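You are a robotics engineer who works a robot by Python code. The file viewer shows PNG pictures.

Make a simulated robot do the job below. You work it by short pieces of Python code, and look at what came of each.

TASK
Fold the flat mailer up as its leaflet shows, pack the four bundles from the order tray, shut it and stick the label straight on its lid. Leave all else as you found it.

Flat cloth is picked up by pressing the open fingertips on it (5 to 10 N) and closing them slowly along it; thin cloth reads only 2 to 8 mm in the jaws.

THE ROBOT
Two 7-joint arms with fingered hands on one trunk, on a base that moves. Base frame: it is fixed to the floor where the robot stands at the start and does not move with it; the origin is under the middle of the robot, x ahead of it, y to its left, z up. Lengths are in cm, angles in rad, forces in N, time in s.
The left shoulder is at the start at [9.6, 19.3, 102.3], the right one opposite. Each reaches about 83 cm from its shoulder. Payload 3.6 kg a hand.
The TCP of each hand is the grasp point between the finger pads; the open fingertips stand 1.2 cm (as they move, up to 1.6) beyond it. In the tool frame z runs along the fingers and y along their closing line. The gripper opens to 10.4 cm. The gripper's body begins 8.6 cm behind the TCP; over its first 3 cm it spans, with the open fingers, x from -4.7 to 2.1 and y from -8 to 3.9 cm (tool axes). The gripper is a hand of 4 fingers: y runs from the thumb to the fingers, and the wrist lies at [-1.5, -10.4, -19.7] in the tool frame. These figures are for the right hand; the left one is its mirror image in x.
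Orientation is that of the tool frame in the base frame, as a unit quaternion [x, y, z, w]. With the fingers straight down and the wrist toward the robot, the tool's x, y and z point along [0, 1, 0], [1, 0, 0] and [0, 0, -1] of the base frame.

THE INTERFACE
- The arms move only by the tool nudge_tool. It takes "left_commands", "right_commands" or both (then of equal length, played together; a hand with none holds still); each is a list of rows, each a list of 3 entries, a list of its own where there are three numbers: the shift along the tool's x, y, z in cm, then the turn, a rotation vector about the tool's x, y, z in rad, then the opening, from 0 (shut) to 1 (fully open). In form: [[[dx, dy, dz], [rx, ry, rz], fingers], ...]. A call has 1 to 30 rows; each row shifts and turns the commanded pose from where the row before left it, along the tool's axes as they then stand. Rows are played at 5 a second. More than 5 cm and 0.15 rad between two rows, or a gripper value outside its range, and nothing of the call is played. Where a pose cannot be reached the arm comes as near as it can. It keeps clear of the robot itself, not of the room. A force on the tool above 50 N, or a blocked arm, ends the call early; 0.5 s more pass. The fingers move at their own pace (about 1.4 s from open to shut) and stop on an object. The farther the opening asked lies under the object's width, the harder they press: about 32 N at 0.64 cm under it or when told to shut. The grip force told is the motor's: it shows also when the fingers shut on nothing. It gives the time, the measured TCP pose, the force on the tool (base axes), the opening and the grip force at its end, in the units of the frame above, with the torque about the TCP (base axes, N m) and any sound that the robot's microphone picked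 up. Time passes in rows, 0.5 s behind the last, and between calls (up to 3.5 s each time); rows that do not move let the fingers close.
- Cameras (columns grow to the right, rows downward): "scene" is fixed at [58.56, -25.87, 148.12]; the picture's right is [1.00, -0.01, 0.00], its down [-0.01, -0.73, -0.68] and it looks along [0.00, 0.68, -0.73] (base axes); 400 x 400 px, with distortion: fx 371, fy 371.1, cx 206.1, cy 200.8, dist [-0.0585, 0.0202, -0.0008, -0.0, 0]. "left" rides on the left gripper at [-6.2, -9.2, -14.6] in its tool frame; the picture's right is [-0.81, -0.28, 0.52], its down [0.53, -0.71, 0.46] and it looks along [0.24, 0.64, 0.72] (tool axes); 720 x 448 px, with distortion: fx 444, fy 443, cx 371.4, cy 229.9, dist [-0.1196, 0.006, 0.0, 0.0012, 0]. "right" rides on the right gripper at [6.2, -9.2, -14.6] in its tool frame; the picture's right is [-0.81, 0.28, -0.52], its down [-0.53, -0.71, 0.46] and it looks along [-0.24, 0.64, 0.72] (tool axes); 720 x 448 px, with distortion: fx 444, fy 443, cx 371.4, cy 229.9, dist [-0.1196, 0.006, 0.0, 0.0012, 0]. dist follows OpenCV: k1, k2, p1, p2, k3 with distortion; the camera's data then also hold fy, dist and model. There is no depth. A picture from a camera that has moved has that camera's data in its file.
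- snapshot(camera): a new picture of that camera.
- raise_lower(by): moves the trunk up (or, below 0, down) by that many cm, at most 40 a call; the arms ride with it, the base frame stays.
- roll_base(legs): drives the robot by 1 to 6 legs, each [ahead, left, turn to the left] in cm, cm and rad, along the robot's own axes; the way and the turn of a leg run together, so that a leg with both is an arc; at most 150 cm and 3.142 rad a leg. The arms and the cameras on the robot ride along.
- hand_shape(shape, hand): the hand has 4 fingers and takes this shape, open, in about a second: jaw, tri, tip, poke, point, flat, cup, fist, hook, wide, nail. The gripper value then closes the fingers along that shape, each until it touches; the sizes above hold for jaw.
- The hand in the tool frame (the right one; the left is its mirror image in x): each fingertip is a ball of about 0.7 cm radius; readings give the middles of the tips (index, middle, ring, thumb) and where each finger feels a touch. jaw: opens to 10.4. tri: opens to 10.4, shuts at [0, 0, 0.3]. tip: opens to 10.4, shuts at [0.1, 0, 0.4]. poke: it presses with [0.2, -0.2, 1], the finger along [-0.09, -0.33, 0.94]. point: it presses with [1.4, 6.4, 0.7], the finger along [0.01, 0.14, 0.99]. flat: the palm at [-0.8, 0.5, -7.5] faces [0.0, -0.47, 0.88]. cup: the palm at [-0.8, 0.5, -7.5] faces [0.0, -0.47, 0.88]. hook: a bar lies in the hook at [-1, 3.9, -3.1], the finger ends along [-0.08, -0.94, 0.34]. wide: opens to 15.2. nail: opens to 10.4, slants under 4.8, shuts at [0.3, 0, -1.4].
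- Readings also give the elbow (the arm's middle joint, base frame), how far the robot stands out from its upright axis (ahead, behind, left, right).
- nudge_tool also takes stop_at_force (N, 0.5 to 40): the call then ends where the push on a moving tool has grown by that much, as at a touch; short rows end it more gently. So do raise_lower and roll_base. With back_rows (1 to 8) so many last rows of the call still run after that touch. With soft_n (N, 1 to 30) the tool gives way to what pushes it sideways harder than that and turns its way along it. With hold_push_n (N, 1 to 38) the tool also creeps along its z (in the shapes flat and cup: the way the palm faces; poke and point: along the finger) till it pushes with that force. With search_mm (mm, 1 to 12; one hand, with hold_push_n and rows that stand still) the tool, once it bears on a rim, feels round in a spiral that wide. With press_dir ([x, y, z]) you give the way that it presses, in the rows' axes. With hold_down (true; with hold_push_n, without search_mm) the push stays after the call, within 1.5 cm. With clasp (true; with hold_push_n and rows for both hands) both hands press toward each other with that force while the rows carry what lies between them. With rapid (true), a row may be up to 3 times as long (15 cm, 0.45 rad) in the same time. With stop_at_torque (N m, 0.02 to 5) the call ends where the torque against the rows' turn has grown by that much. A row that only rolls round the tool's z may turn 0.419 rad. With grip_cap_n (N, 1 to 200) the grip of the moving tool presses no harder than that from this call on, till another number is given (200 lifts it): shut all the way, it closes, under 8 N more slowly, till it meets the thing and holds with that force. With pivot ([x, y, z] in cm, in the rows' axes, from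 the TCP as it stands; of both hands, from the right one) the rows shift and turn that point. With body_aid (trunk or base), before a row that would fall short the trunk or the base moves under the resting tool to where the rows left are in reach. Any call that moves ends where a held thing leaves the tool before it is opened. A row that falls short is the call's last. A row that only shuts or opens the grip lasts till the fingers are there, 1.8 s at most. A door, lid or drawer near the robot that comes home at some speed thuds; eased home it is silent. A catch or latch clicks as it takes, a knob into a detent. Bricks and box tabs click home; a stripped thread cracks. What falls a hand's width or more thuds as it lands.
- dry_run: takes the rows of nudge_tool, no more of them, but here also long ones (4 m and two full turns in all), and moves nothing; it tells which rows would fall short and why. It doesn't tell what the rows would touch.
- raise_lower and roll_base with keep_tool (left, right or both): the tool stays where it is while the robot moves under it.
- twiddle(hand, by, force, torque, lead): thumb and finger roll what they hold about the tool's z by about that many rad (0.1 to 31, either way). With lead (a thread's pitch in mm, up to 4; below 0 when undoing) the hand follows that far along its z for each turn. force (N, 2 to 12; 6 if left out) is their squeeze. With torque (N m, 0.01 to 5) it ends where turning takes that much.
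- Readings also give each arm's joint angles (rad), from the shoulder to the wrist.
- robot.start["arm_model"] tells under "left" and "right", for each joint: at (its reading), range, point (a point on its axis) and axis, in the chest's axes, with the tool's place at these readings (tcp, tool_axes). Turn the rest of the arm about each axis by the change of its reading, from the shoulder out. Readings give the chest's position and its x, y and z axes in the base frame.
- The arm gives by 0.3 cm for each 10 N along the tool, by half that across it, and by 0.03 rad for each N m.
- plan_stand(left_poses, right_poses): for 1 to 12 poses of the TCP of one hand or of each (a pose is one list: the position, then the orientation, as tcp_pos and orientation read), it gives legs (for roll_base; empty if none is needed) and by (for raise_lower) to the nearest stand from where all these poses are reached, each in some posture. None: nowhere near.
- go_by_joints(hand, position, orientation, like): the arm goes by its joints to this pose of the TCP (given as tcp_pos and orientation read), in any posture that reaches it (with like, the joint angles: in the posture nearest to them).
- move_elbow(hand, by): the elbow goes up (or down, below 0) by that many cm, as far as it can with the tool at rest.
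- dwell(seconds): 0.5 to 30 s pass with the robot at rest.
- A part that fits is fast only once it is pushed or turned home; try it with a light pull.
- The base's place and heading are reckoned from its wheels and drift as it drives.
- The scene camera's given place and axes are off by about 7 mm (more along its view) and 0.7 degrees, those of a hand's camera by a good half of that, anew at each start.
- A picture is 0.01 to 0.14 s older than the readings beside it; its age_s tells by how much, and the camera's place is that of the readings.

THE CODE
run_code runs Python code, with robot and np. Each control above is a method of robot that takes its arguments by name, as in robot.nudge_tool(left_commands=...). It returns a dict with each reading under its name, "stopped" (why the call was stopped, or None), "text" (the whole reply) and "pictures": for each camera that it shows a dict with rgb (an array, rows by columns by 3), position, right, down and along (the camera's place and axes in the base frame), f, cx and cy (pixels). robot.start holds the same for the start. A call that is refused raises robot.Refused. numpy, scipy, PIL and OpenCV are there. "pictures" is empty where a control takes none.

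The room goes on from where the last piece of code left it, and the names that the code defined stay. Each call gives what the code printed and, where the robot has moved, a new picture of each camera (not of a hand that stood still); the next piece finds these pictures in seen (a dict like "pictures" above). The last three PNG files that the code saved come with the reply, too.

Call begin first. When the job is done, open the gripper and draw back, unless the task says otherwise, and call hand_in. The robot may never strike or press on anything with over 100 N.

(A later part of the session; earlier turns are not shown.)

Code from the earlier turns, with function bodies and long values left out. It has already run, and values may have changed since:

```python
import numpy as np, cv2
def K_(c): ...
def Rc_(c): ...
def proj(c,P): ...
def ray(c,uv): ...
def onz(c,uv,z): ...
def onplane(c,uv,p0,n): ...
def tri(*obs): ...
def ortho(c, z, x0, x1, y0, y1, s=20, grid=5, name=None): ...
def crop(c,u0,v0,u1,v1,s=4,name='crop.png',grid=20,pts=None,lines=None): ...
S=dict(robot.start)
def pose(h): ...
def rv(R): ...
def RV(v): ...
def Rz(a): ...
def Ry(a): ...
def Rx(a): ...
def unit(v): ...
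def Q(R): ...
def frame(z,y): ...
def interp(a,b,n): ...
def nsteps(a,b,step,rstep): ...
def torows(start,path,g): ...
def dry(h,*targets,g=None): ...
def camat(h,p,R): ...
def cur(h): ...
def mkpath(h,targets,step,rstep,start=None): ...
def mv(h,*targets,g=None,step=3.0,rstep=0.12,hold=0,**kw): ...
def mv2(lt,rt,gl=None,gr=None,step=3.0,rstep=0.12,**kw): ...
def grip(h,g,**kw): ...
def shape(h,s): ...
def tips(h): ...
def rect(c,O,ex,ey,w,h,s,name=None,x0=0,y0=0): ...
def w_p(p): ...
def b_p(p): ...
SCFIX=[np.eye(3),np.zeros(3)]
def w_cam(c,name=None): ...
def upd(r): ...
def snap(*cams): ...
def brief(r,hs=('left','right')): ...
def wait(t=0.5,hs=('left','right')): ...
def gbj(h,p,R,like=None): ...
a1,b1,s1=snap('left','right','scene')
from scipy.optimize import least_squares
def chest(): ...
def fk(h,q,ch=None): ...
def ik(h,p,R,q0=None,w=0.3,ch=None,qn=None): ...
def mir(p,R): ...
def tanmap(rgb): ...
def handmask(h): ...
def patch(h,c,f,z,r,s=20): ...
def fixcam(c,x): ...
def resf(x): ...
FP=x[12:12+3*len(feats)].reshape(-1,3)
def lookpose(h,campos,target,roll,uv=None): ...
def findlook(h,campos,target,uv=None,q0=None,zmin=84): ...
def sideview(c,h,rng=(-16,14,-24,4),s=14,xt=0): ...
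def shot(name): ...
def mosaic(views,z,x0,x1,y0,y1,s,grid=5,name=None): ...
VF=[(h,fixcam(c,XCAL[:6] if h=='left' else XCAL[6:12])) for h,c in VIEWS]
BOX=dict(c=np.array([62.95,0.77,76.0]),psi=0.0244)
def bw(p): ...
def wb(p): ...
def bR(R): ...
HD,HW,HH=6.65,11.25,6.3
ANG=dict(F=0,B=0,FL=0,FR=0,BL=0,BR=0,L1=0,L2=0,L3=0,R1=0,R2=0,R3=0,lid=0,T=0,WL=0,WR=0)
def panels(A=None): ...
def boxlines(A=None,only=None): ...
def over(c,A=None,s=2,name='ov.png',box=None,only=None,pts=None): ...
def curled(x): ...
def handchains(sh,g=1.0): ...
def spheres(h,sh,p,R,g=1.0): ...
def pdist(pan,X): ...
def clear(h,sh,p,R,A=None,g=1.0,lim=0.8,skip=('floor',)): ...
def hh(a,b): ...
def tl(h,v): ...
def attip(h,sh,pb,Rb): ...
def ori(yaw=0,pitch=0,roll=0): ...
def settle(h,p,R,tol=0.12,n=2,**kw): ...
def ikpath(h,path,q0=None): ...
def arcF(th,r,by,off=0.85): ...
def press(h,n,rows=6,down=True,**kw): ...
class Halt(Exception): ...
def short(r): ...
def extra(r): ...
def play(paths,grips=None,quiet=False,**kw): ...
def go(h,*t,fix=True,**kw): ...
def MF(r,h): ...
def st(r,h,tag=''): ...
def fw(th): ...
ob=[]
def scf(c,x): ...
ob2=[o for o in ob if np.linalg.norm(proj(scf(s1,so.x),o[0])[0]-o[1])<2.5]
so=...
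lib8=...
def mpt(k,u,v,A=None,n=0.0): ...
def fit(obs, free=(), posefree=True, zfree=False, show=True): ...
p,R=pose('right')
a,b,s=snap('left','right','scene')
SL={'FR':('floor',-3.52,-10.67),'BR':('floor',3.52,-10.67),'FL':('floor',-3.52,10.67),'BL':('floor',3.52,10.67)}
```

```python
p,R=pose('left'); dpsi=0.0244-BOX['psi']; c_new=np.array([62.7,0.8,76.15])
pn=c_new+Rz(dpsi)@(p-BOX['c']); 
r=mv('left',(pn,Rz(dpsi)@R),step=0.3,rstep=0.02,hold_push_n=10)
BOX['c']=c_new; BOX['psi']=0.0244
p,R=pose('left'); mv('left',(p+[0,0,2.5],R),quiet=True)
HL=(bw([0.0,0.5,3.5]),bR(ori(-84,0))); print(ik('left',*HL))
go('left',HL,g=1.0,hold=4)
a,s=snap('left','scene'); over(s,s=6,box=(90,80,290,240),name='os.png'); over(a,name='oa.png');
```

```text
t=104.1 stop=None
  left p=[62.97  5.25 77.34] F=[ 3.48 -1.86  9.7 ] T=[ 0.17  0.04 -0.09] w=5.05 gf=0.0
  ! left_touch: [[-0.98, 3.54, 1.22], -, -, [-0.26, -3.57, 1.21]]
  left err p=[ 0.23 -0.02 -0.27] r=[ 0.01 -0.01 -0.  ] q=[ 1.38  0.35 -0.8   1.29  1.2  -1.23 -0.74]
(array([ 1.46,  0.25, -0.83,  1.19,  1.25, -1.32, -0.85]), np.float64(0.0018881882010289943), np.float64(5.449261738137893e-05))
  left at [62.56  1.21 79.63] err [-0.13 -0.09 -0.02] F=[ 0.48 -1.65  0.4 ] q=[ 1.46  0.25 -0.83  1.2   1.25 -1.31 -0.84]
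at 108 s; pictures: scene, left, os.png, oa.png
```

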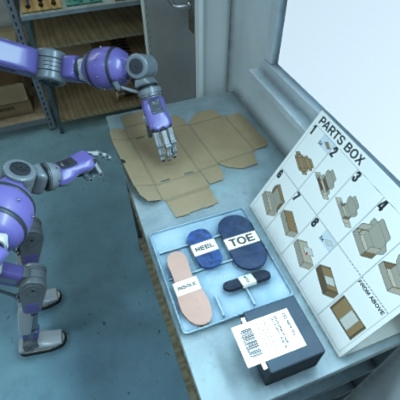

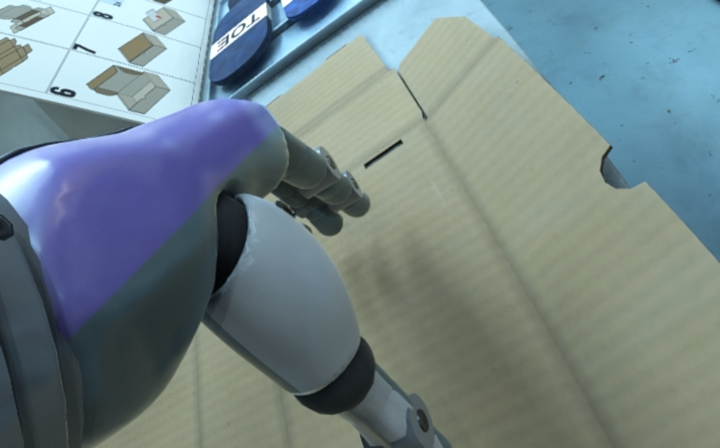

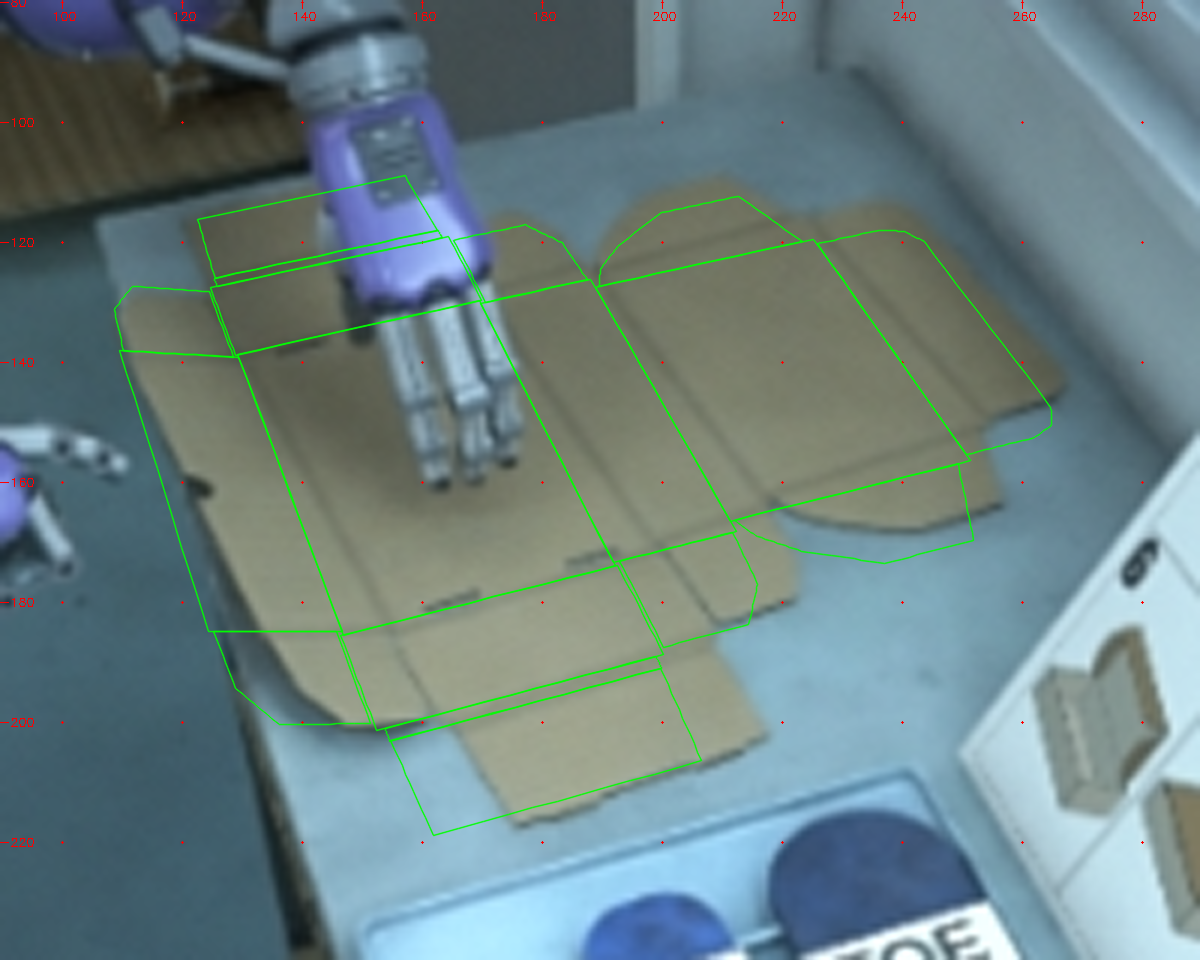

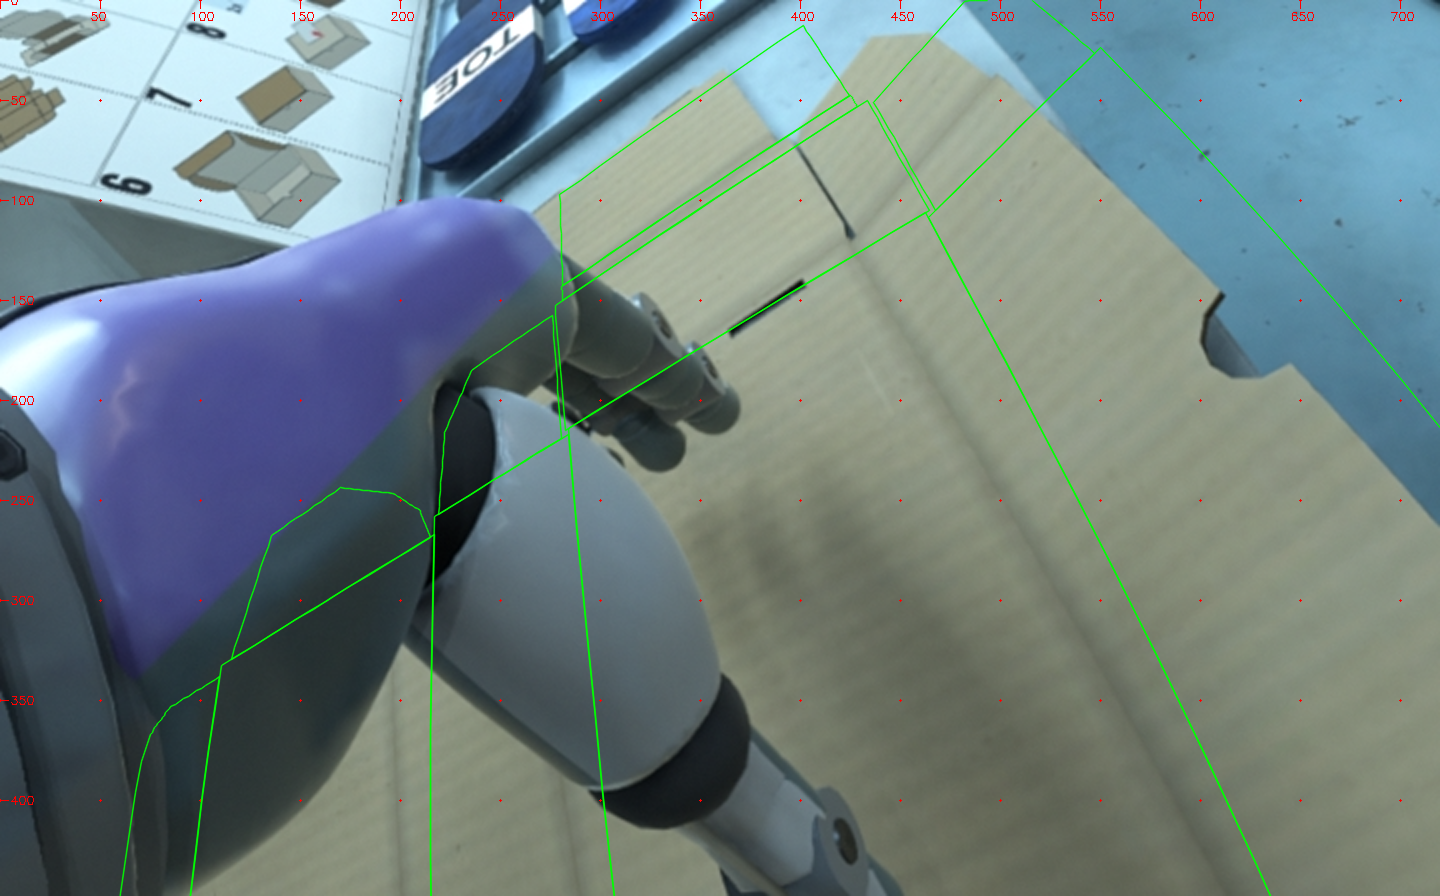

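```python
fit([(a,SL['FR'],(383,154)),(a,('F',6.3,-1),(610,146)),(a,('F',6.3,1),(645,182)),(a,('floor',-HD,-10),('floor',-HD,10),(600,428)),(a,('R3',5.95,-6.1),(361,36)),
     (s,('R3',5.95,-6.1),(175.6,217.3)),(s,('R3',5.95,6.1),(217.6,203)),(s,('WR',5.4,10.5),(257,164)),(s,SL['FL'],(139.8,137.4)),(s,SL['FR'],(165,180)),(s,SL['BR'],(188.2,172.7))],free=['F'])
def touchdown(h,dz=3.5,f=3,step=0.3):
    p,R=pose(h); r=mv(h,(p-[0,0,dz],R),step=step,stop_at_force=f,quiet=True); st(r,h,'touchdown'); return r
HL=(bw([-0.3,0.0,2.2]),bR(ori(-88,0))); go('left',HL); touchdown('left',1.6); press('left',20,rows=10); print(wb(tips('left')))
for th in (20,60,90,110,120,130): print(th,clear('left','jaw',*pose('left'),{'F':th},g=1,lim=1.5))
```

```text
fit c [64.11  0.68 76.15] psi 6.39 deg {'F': np.float64(20.4)} res [-0.2  1.4  1.4  1.2 -1.6 -1.4  0.3  0.9 -1.4  0.1 -0.6  0.6 -1.4  0.2 -0.8  1.3  0.7  0.6  0.1  0.3  0.1]
  left at [63.85  0.68 78.23] err [ 0.04  0.03 -0.12] F=[-0.69  0.45 -0.5 ] q=[ 1.48  0.2  -0.83  1.09  1.25 -1.28 -0.89]
  !! ["stopped in row 5 (left hand): the force on the tool changed by as much as was asked; the commanded pose now lies on the row's line, as far along as the tool got"]
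touchdown tip [-0.65 -5.79  1.05] F [ 0.79 -0.17  1.3 ] touch [None, [1.05, 6.18, 1.23], None, None] | stopped in row 5 (left hand): the force on the tool changed by as much as was asked; the commanded pose now lies on the row's line, as far along as the tool got 
t=115.5 stop=None
  left p=[63.9   0.59 77.4 ] F=[-5.15  7.65 20.1 ] T=[-0.82 -0.22 -0.18] w=9.52 gf=0.1
  ! left_mean force: [-4.07, 3.21, 17.07]
  ! left_touch: [-, [0.9, 6.09, 1.15], -, [0.0, -6.01, 0.92]]
  ! right_mean force: [0.11, 0.04, -0.07]
[[-0.59 -5.88  1.13]
 [ 1.07 -5.77  1.03]
 [ 2.8  -6.04  1.41]
 [-0.4   5.94  0.91]]
20 {'table:index': 0.6, 'table:middle': 0.6, 'table:ring': 0.6, 'table:thumb': 0.3}
60 {'table:index': 0.6, 'table:middle': 0.6, 'table:ring': 0.6, 'table:thumb': 0.3}
90 {'table:index': 0.6, 'table:middle': 0.6, 'table:ring': 0.6, 'table:thumb': 0.3}
110 {'table:index': 0.6, 'table:middle': 0.6, 'table:ring': 0.6, 'table:thumb': 0.3}
120 {'table:index': 0.6, 'table:middle': 0.6, 'table:ring': 0.6, 'table:thumb': 0.3}
130 {'F:index': 0.9, 'F:thumb': 1.0, 'table:index': 0.6, 'table:middle': 0.6, 'table:ring': 0.6, 'table:thumb': 0.3}
at 116 s; pictures: scene, left
```

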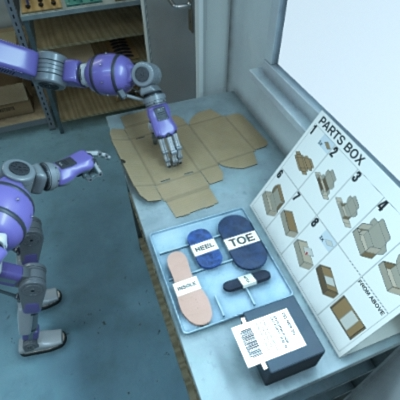

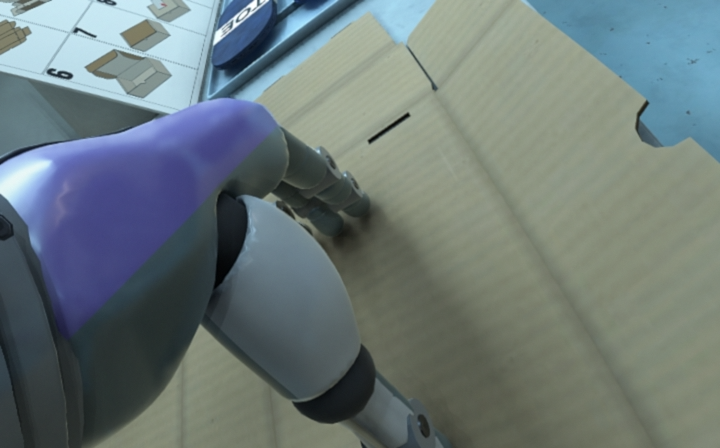

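```python
def fw(th,by=-2.6):
    r_=np.interp(th,[0,25,40,60],[6.0,5.7,5.3,5.1]); pit=np.interp(th,[0,25,60,90,120,150],[40,38,28,20,12,8])
    return attip('right','point',arcF(th,r_,by),ori(15,pit))
T=[attip('right','point',[-15.5,-2.6,2.5],ori(15,32)),attip('right','point',[-14.6,-2.6,0.8],ori(15,38)),attip('right','point',[-12.6,-2.6,0.9],ori(15,38))]
print(dry('right',*T,*[fw(t) for t in (25,45,70,95,115)]))
go('right',T[0],T[1],step=1.5)
mv('right',T[2],step=0.5,stop_at_force=8,quiet=True)
for ths in ([25,32,40],[50,60],[70,80],[90,100],[108,115]):
    r=mv('right',*[fw(t) for t in ths],step=0.5,hold=2,quiet=True,stop_at_force=12); st(r,'right',ths[-1]); print('     left',MF(r,'left'))
    if r['stopped']: break
a,b,s=snap('left','right','scene'); over(a,{'F':110},name='oa.png'); over(s,{'F':110},s=6,box=(90,80,290,240),name='os.png');
```

```text
every row is in reach
right fingertips at the last pose, as now bent (base frame): [[42.9, 56.4, 80.9], [38.3, 49.3, 84.9], [39.0, 47.9, 85.4], [39.8, 54.3, 82.8]]
  right at [45.71 -6.57 72.99] err [0.03 0.13 0.11] F=[ 0.59 -0.42 -0.4 ] q=[ 0.69  0.91 -1.23  2.13 -1.02 -0.83  1.69]
40 tip [-11.45  -2.68   2.61] F [-2.93 -0.34 -2.2 ] touch [[1.19, 6.74, -1.1], None, None, None] | None []
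     left [-3.04  4.88 19.79]
60 tip [-10.27  -2.59   3.88] F [-4.37 -2.78 -1.91] touch [[0.97, 6.87, -0.3], None, None, None] | None []
     left [-0.47  4.11 19.54]
80 tip [-8.42 -2.66  4.53] F [-4.84 -0.38 -3.05] touch [[1.12, 7.0, 0.5], None, None, None] | None []
     left [ 0.15  3.11 18.95]
100 tip [-6.67 -2.74  5.15] F [-4.17 -0.64 -0.99] touch [[0.97, 7.08, 0.4], None, None, None] | None []
     left [-0.31  2.22 19.06]
115 tip [-5.66 -2.8   5.02] F [-4.31 -0.24  0.88] touch [[1.16, 6.82, 0.52], None, None, None] | None []
     left [ 0.24  2.37 18.79]
at 132 s; pictures: scene, right, left, oa.png, os.png
```

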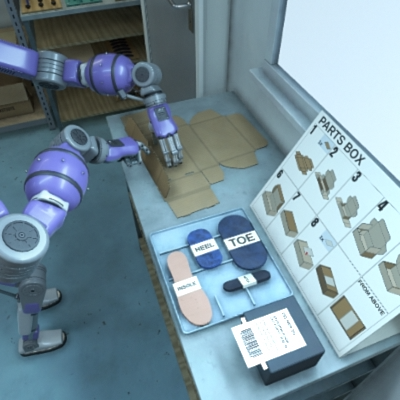

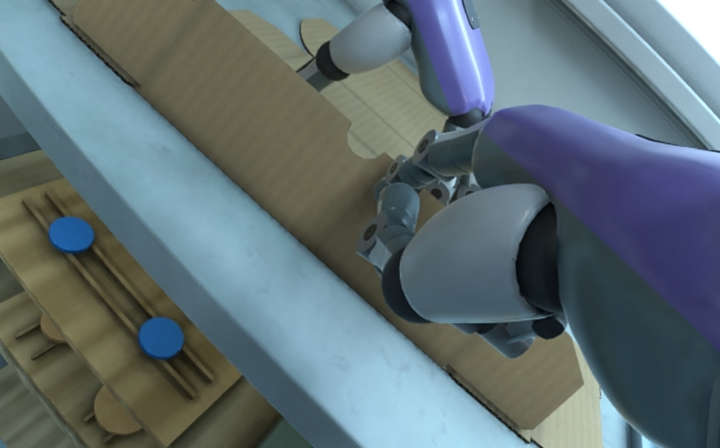

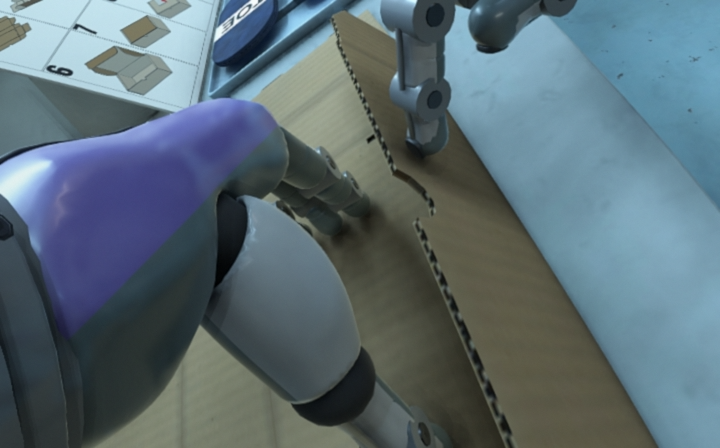

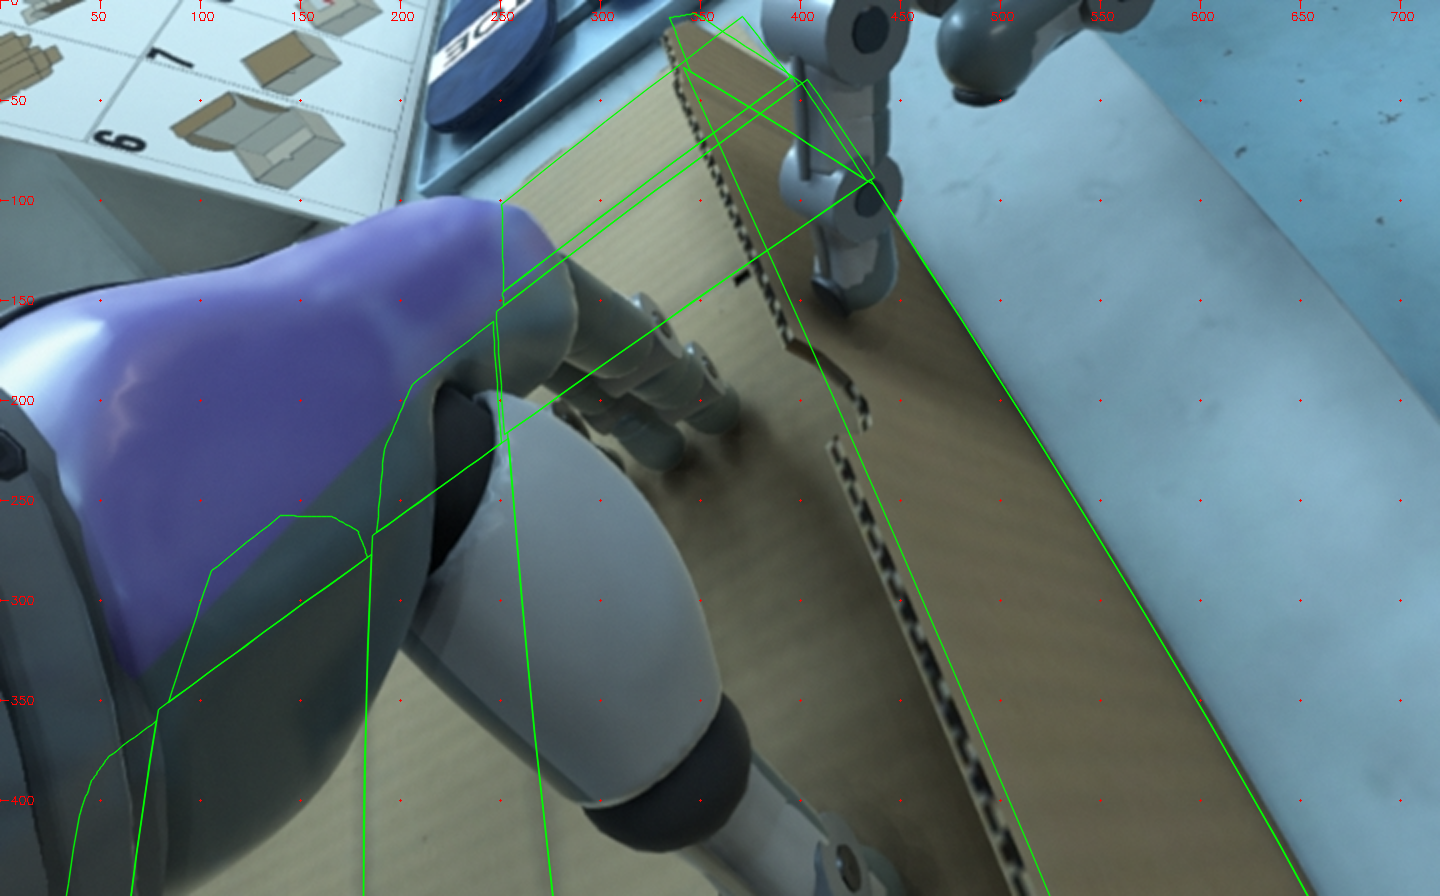

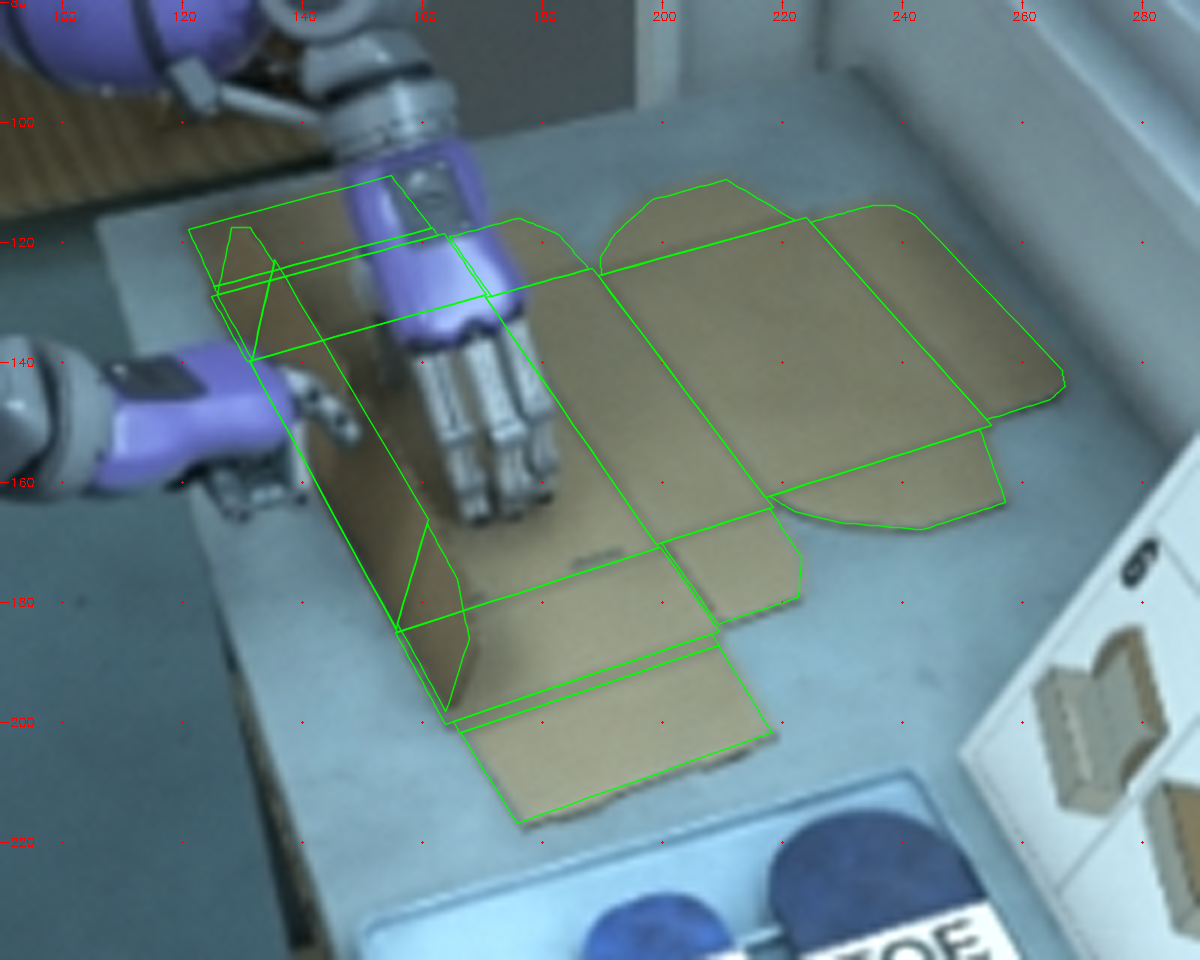

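```python
a0=a
fit([(a0,('F',6.3,-1),(393,172)),(a0,('F',6.3,1),(415,220)),(a0,('F',6.3,-10),('F',6.3,10),(505,440))],free=['F'],posefree=False)
r=mv('right',*[fw(t) for t in (100,85,70,58)],step=0.7,hold=2,quiet=True); st(r,'right')
wait(2,('left',))
a,b,s=snap('left','right','scene'); over(a,{'F':88},name='oa.png');
```

```text
fit c [64.11  0.68 76.15] psi 6.39 deg {'F': np.float64(-172.0)} res [  6.  132.5  -2.9 124.2 -52.3]
 tip [-10.12  -2.74   3.41] F [-0.11  0.02  0.11] touch None | None []
t=139.1 stop=None
  left p=[64.01  0.5  77.37] F=[ 0.1   2.09 20.6 ] T=[-0.46 -0.18  0.  ] w=9.14 gf=0.0
  ! left_mean force: [-0.56, 1.92, 20.63]
  ! left_touch: [-, [0.96, 6.18, 1.08], -, [-0.42, -6.36, 0.78]]
  ! right_mean force: [0.05, 0.09, 0.08]
at 140 s; pictures: scene, right, oa.png
```

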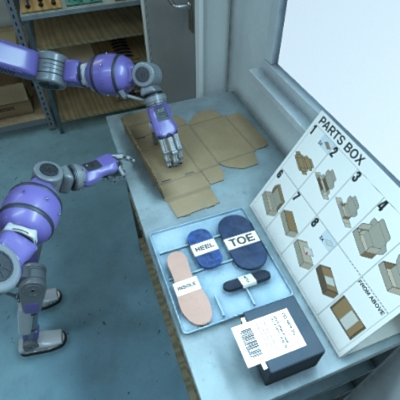

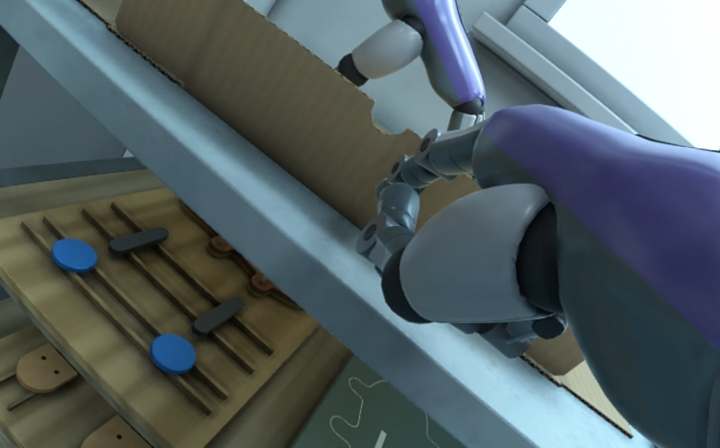

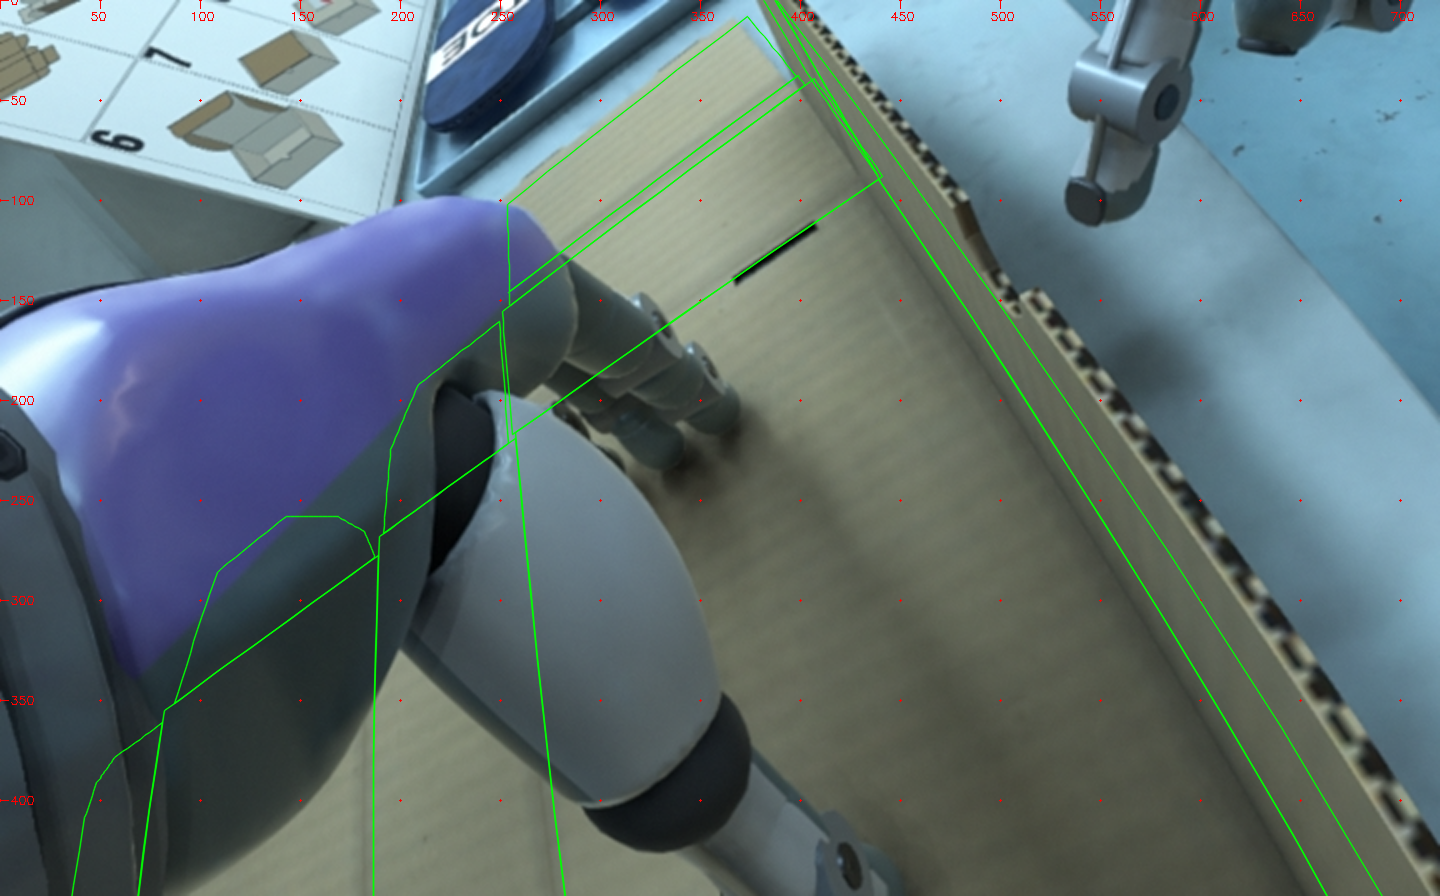

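```python
BOX['c'][2]=76.05
ANG['F']=110
fit([(a0,('F',6.3,-1),(393,172)),(a0,('F',6.3,1),(415,220)),(a0,('F',6.3,-10),('F',6.3,10),(505,440))],free=['F'],posefree=False)
ANG['F']=85
fit([(a,('F',6.3,-1),(481,99)),(a,('F',6.3,1),(515,146)),(a,('F',6.3,-10),('F',6.3,10),(700,407)),(a,SL['FR']+(.15,),(387,127)),(a,('floor',-HD+.15,-10,.15),('floor',-HD+.15,10,.15),(645,440)),(a,('R3',5.95,-6.1,.15),(371,11)),
    (s,('R3',5.95,-6.1),(176,217.3)),(s,('R3',5.95,6.1),(218,203)),(s,('WR',5.4,10.5),(257,164))],free=['F'])
over(b,name='ob.png');
```

```text
fit c [64.11  0.68 76.05] psi 6.39 deg {'F': np.float64(113.4)} res [3.3 4.2 0.4 1.3 0.7]
fit c [64.36  0.49 76.05] psi 6.61 deg {'F': np.float64(81.9)} res [ 2.4  5.1 -0.8 -2.  -0.3  1.9  0.1 -0.  -2.  -2.3  1.2 -0.1  1.6 -1.   1.2 -0.5]
at 140 s; pictures: ob.png
```

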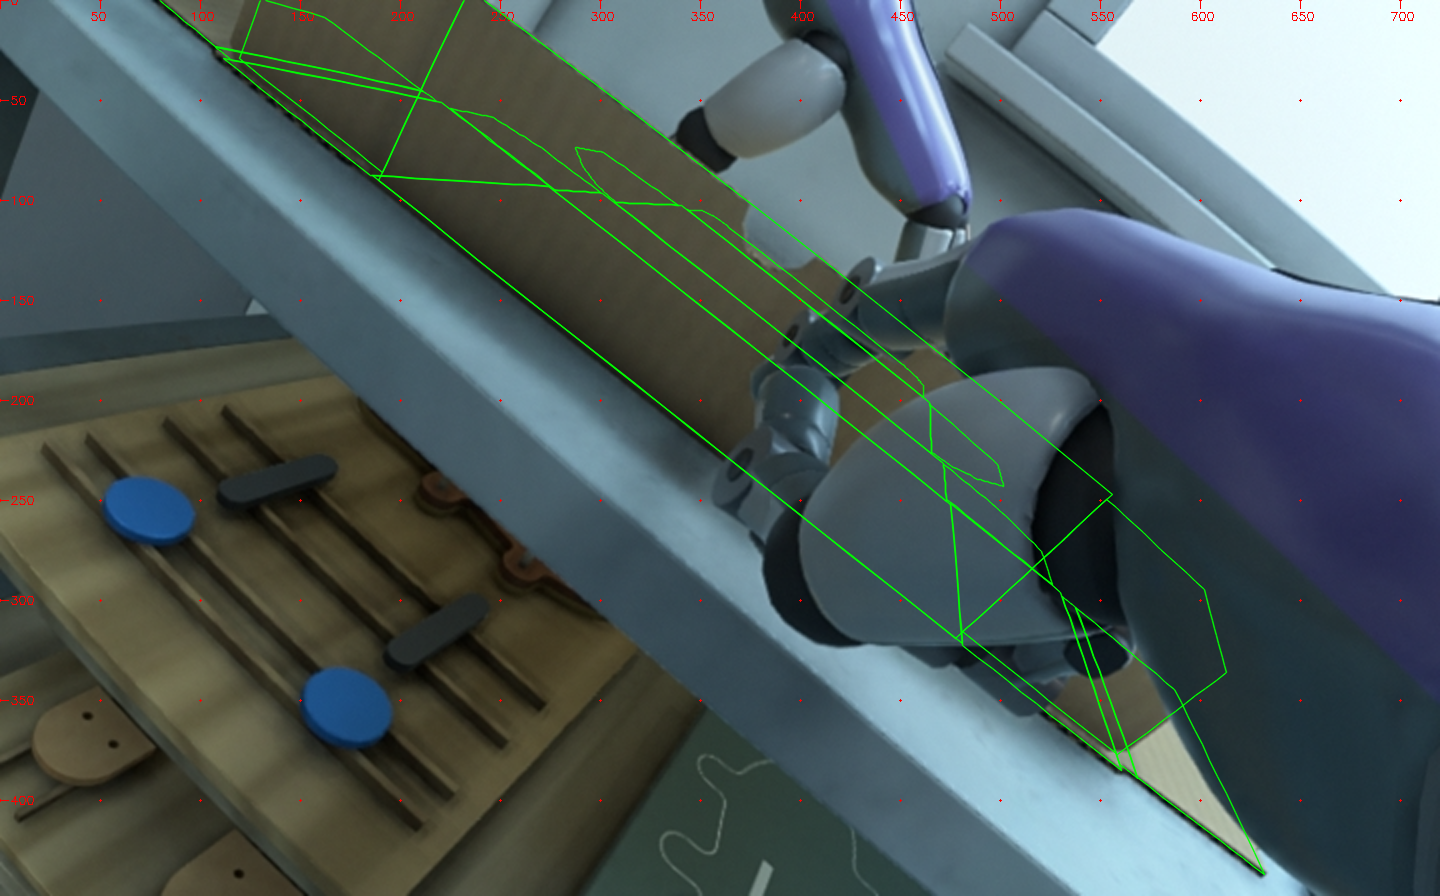

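```python
r=mv('right',*[fw(t) for t in (70,85,100,112,122)],step=0.6,hold=3,quiet=True,stop_at_force=12); st(r,'right')
a0=snap('left')
r=mv('right',*[fw(t) for t in (105,90,75,62)],step=0.7,hold=2,quiet=True); st(r,'right')
a,b,s=snap('left','right','scene'); over(a,{'F':90},name='oa.png'); over(a0,{'F':120},name='ob.png');
```

```text
tip [-4.95 -2.63  5.01] F [-4.33 -0.35  0.63] touch [[1.04, 6.87, 0.48], None, None, None] | None []
 tip [-9.64 -2.84  3.78] F [ 0.19  0.12 -0.01] touch None | None []
at 148 s; pictures: scene, right, oa.png, ob.png
```

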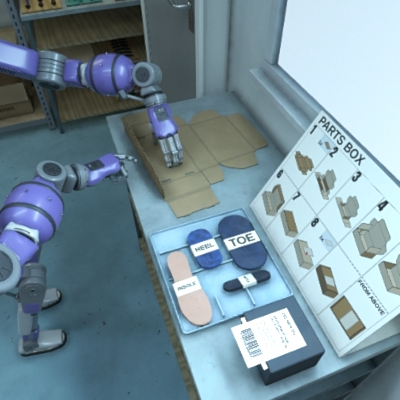

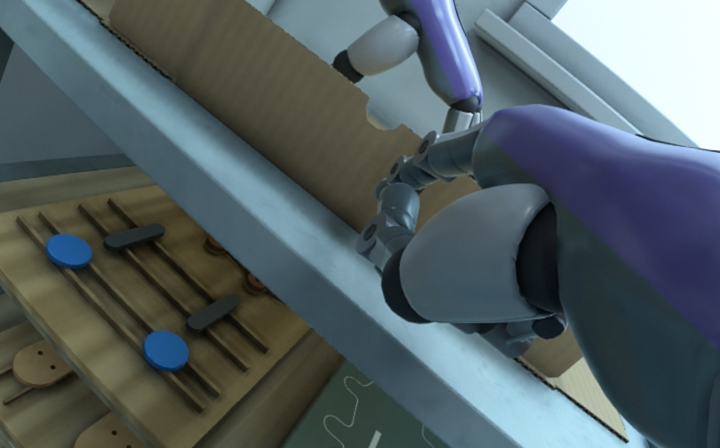

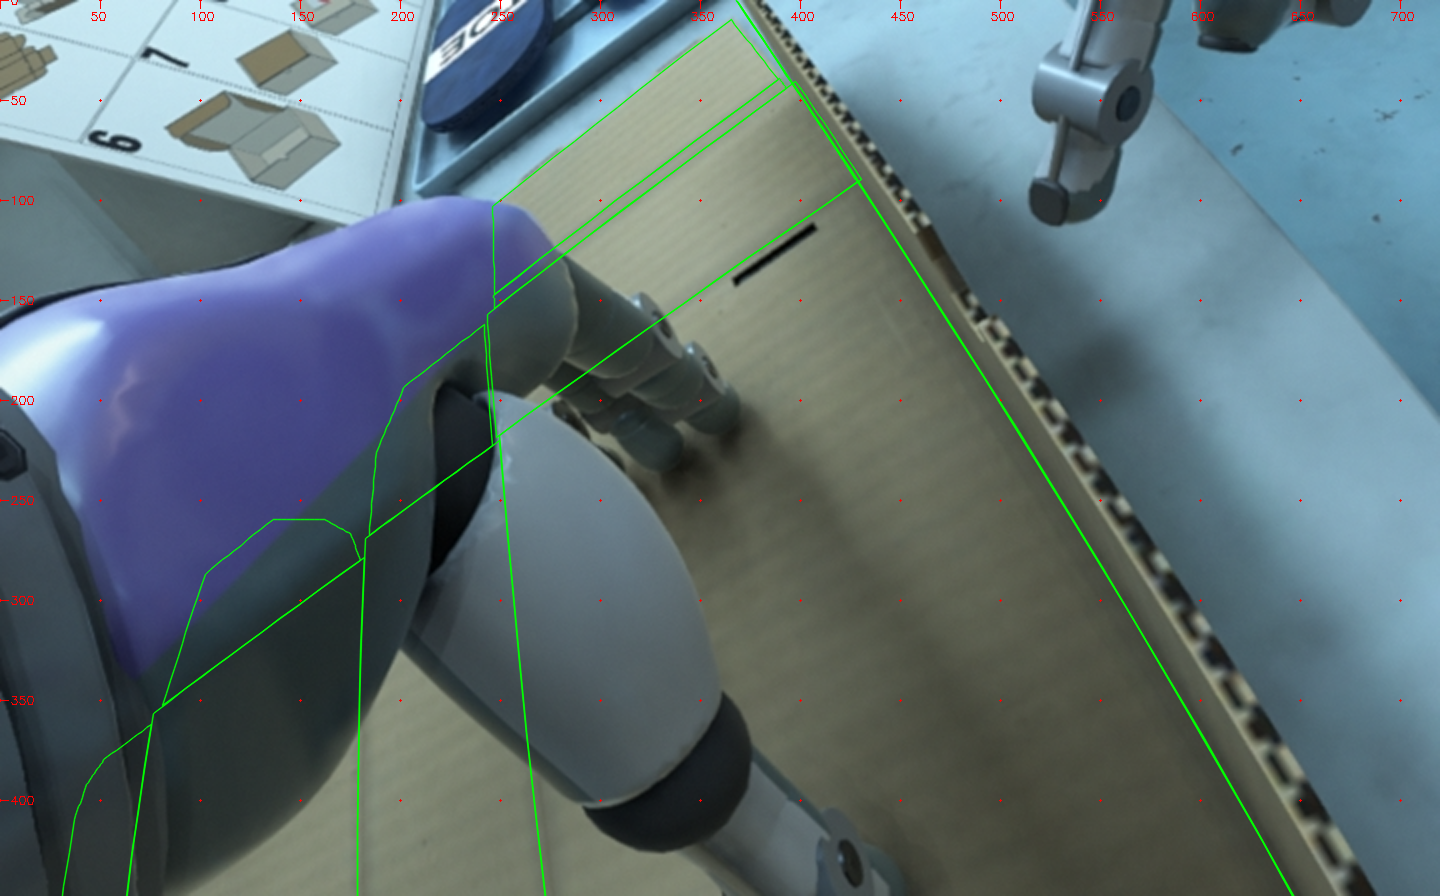

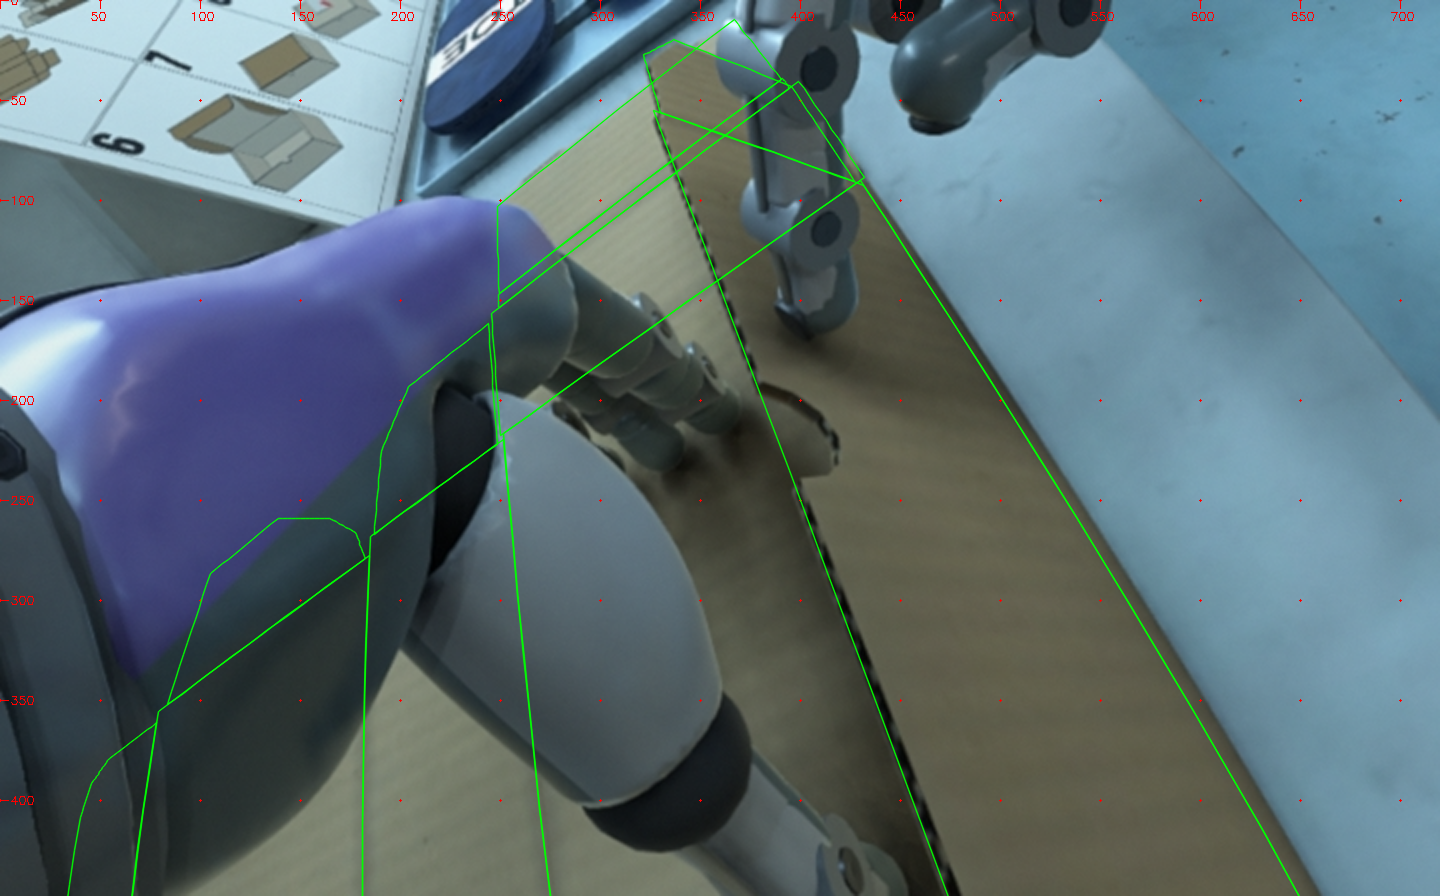

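```python
r=mv('right',*[fw(t) for t in (75,90,102,114,126)],step=0.6,hold=5,quiet=True,stop_at_force=12); st(r,'right')
r=mv('right',*[fw(t) for t in (108,92,78,66)],step=0.7,hold=2,quiet=True); st(r,'right')
T=[attip('right','point',[-10,-5,9],ori(15,20)),attip('right','point',[-2,-20,14],ori(30,5))]
print([clear('right','point',*t,{'F':90}) for t in mkpath('right',T,2,.1)])
go('right',*T,step=2)
a,b,s=snap('left','right','scene'); over(a,{'F':90},name='oa.png'); over(b,{'F':90},name='ob.png');
```

```text
tip [-4.68 -2.6   4.79] F [-4.09 -0.57  0.74] touch [[0.99, 6.87, 0.57], None, None, None] | None []
 tip [-9.64 -2.81  3.79] F [ 0.27 -0.33  0.2 ] touch None | None []
[{}, {}, {}, {}, {}, {}, {}, {}, {}, {}, {}, {}, {}, {}]
  right at [ 60.27 -24.73  89.34] err [-0.05 -0.12 -0.06] F=[0.14 0.69 0.7 ] q=[ 1.7   1.22 -1.21  1.79  1.51 -0.83 -0.11]
at 161 s; pictures: scene, right, oa.png, ob.png
```

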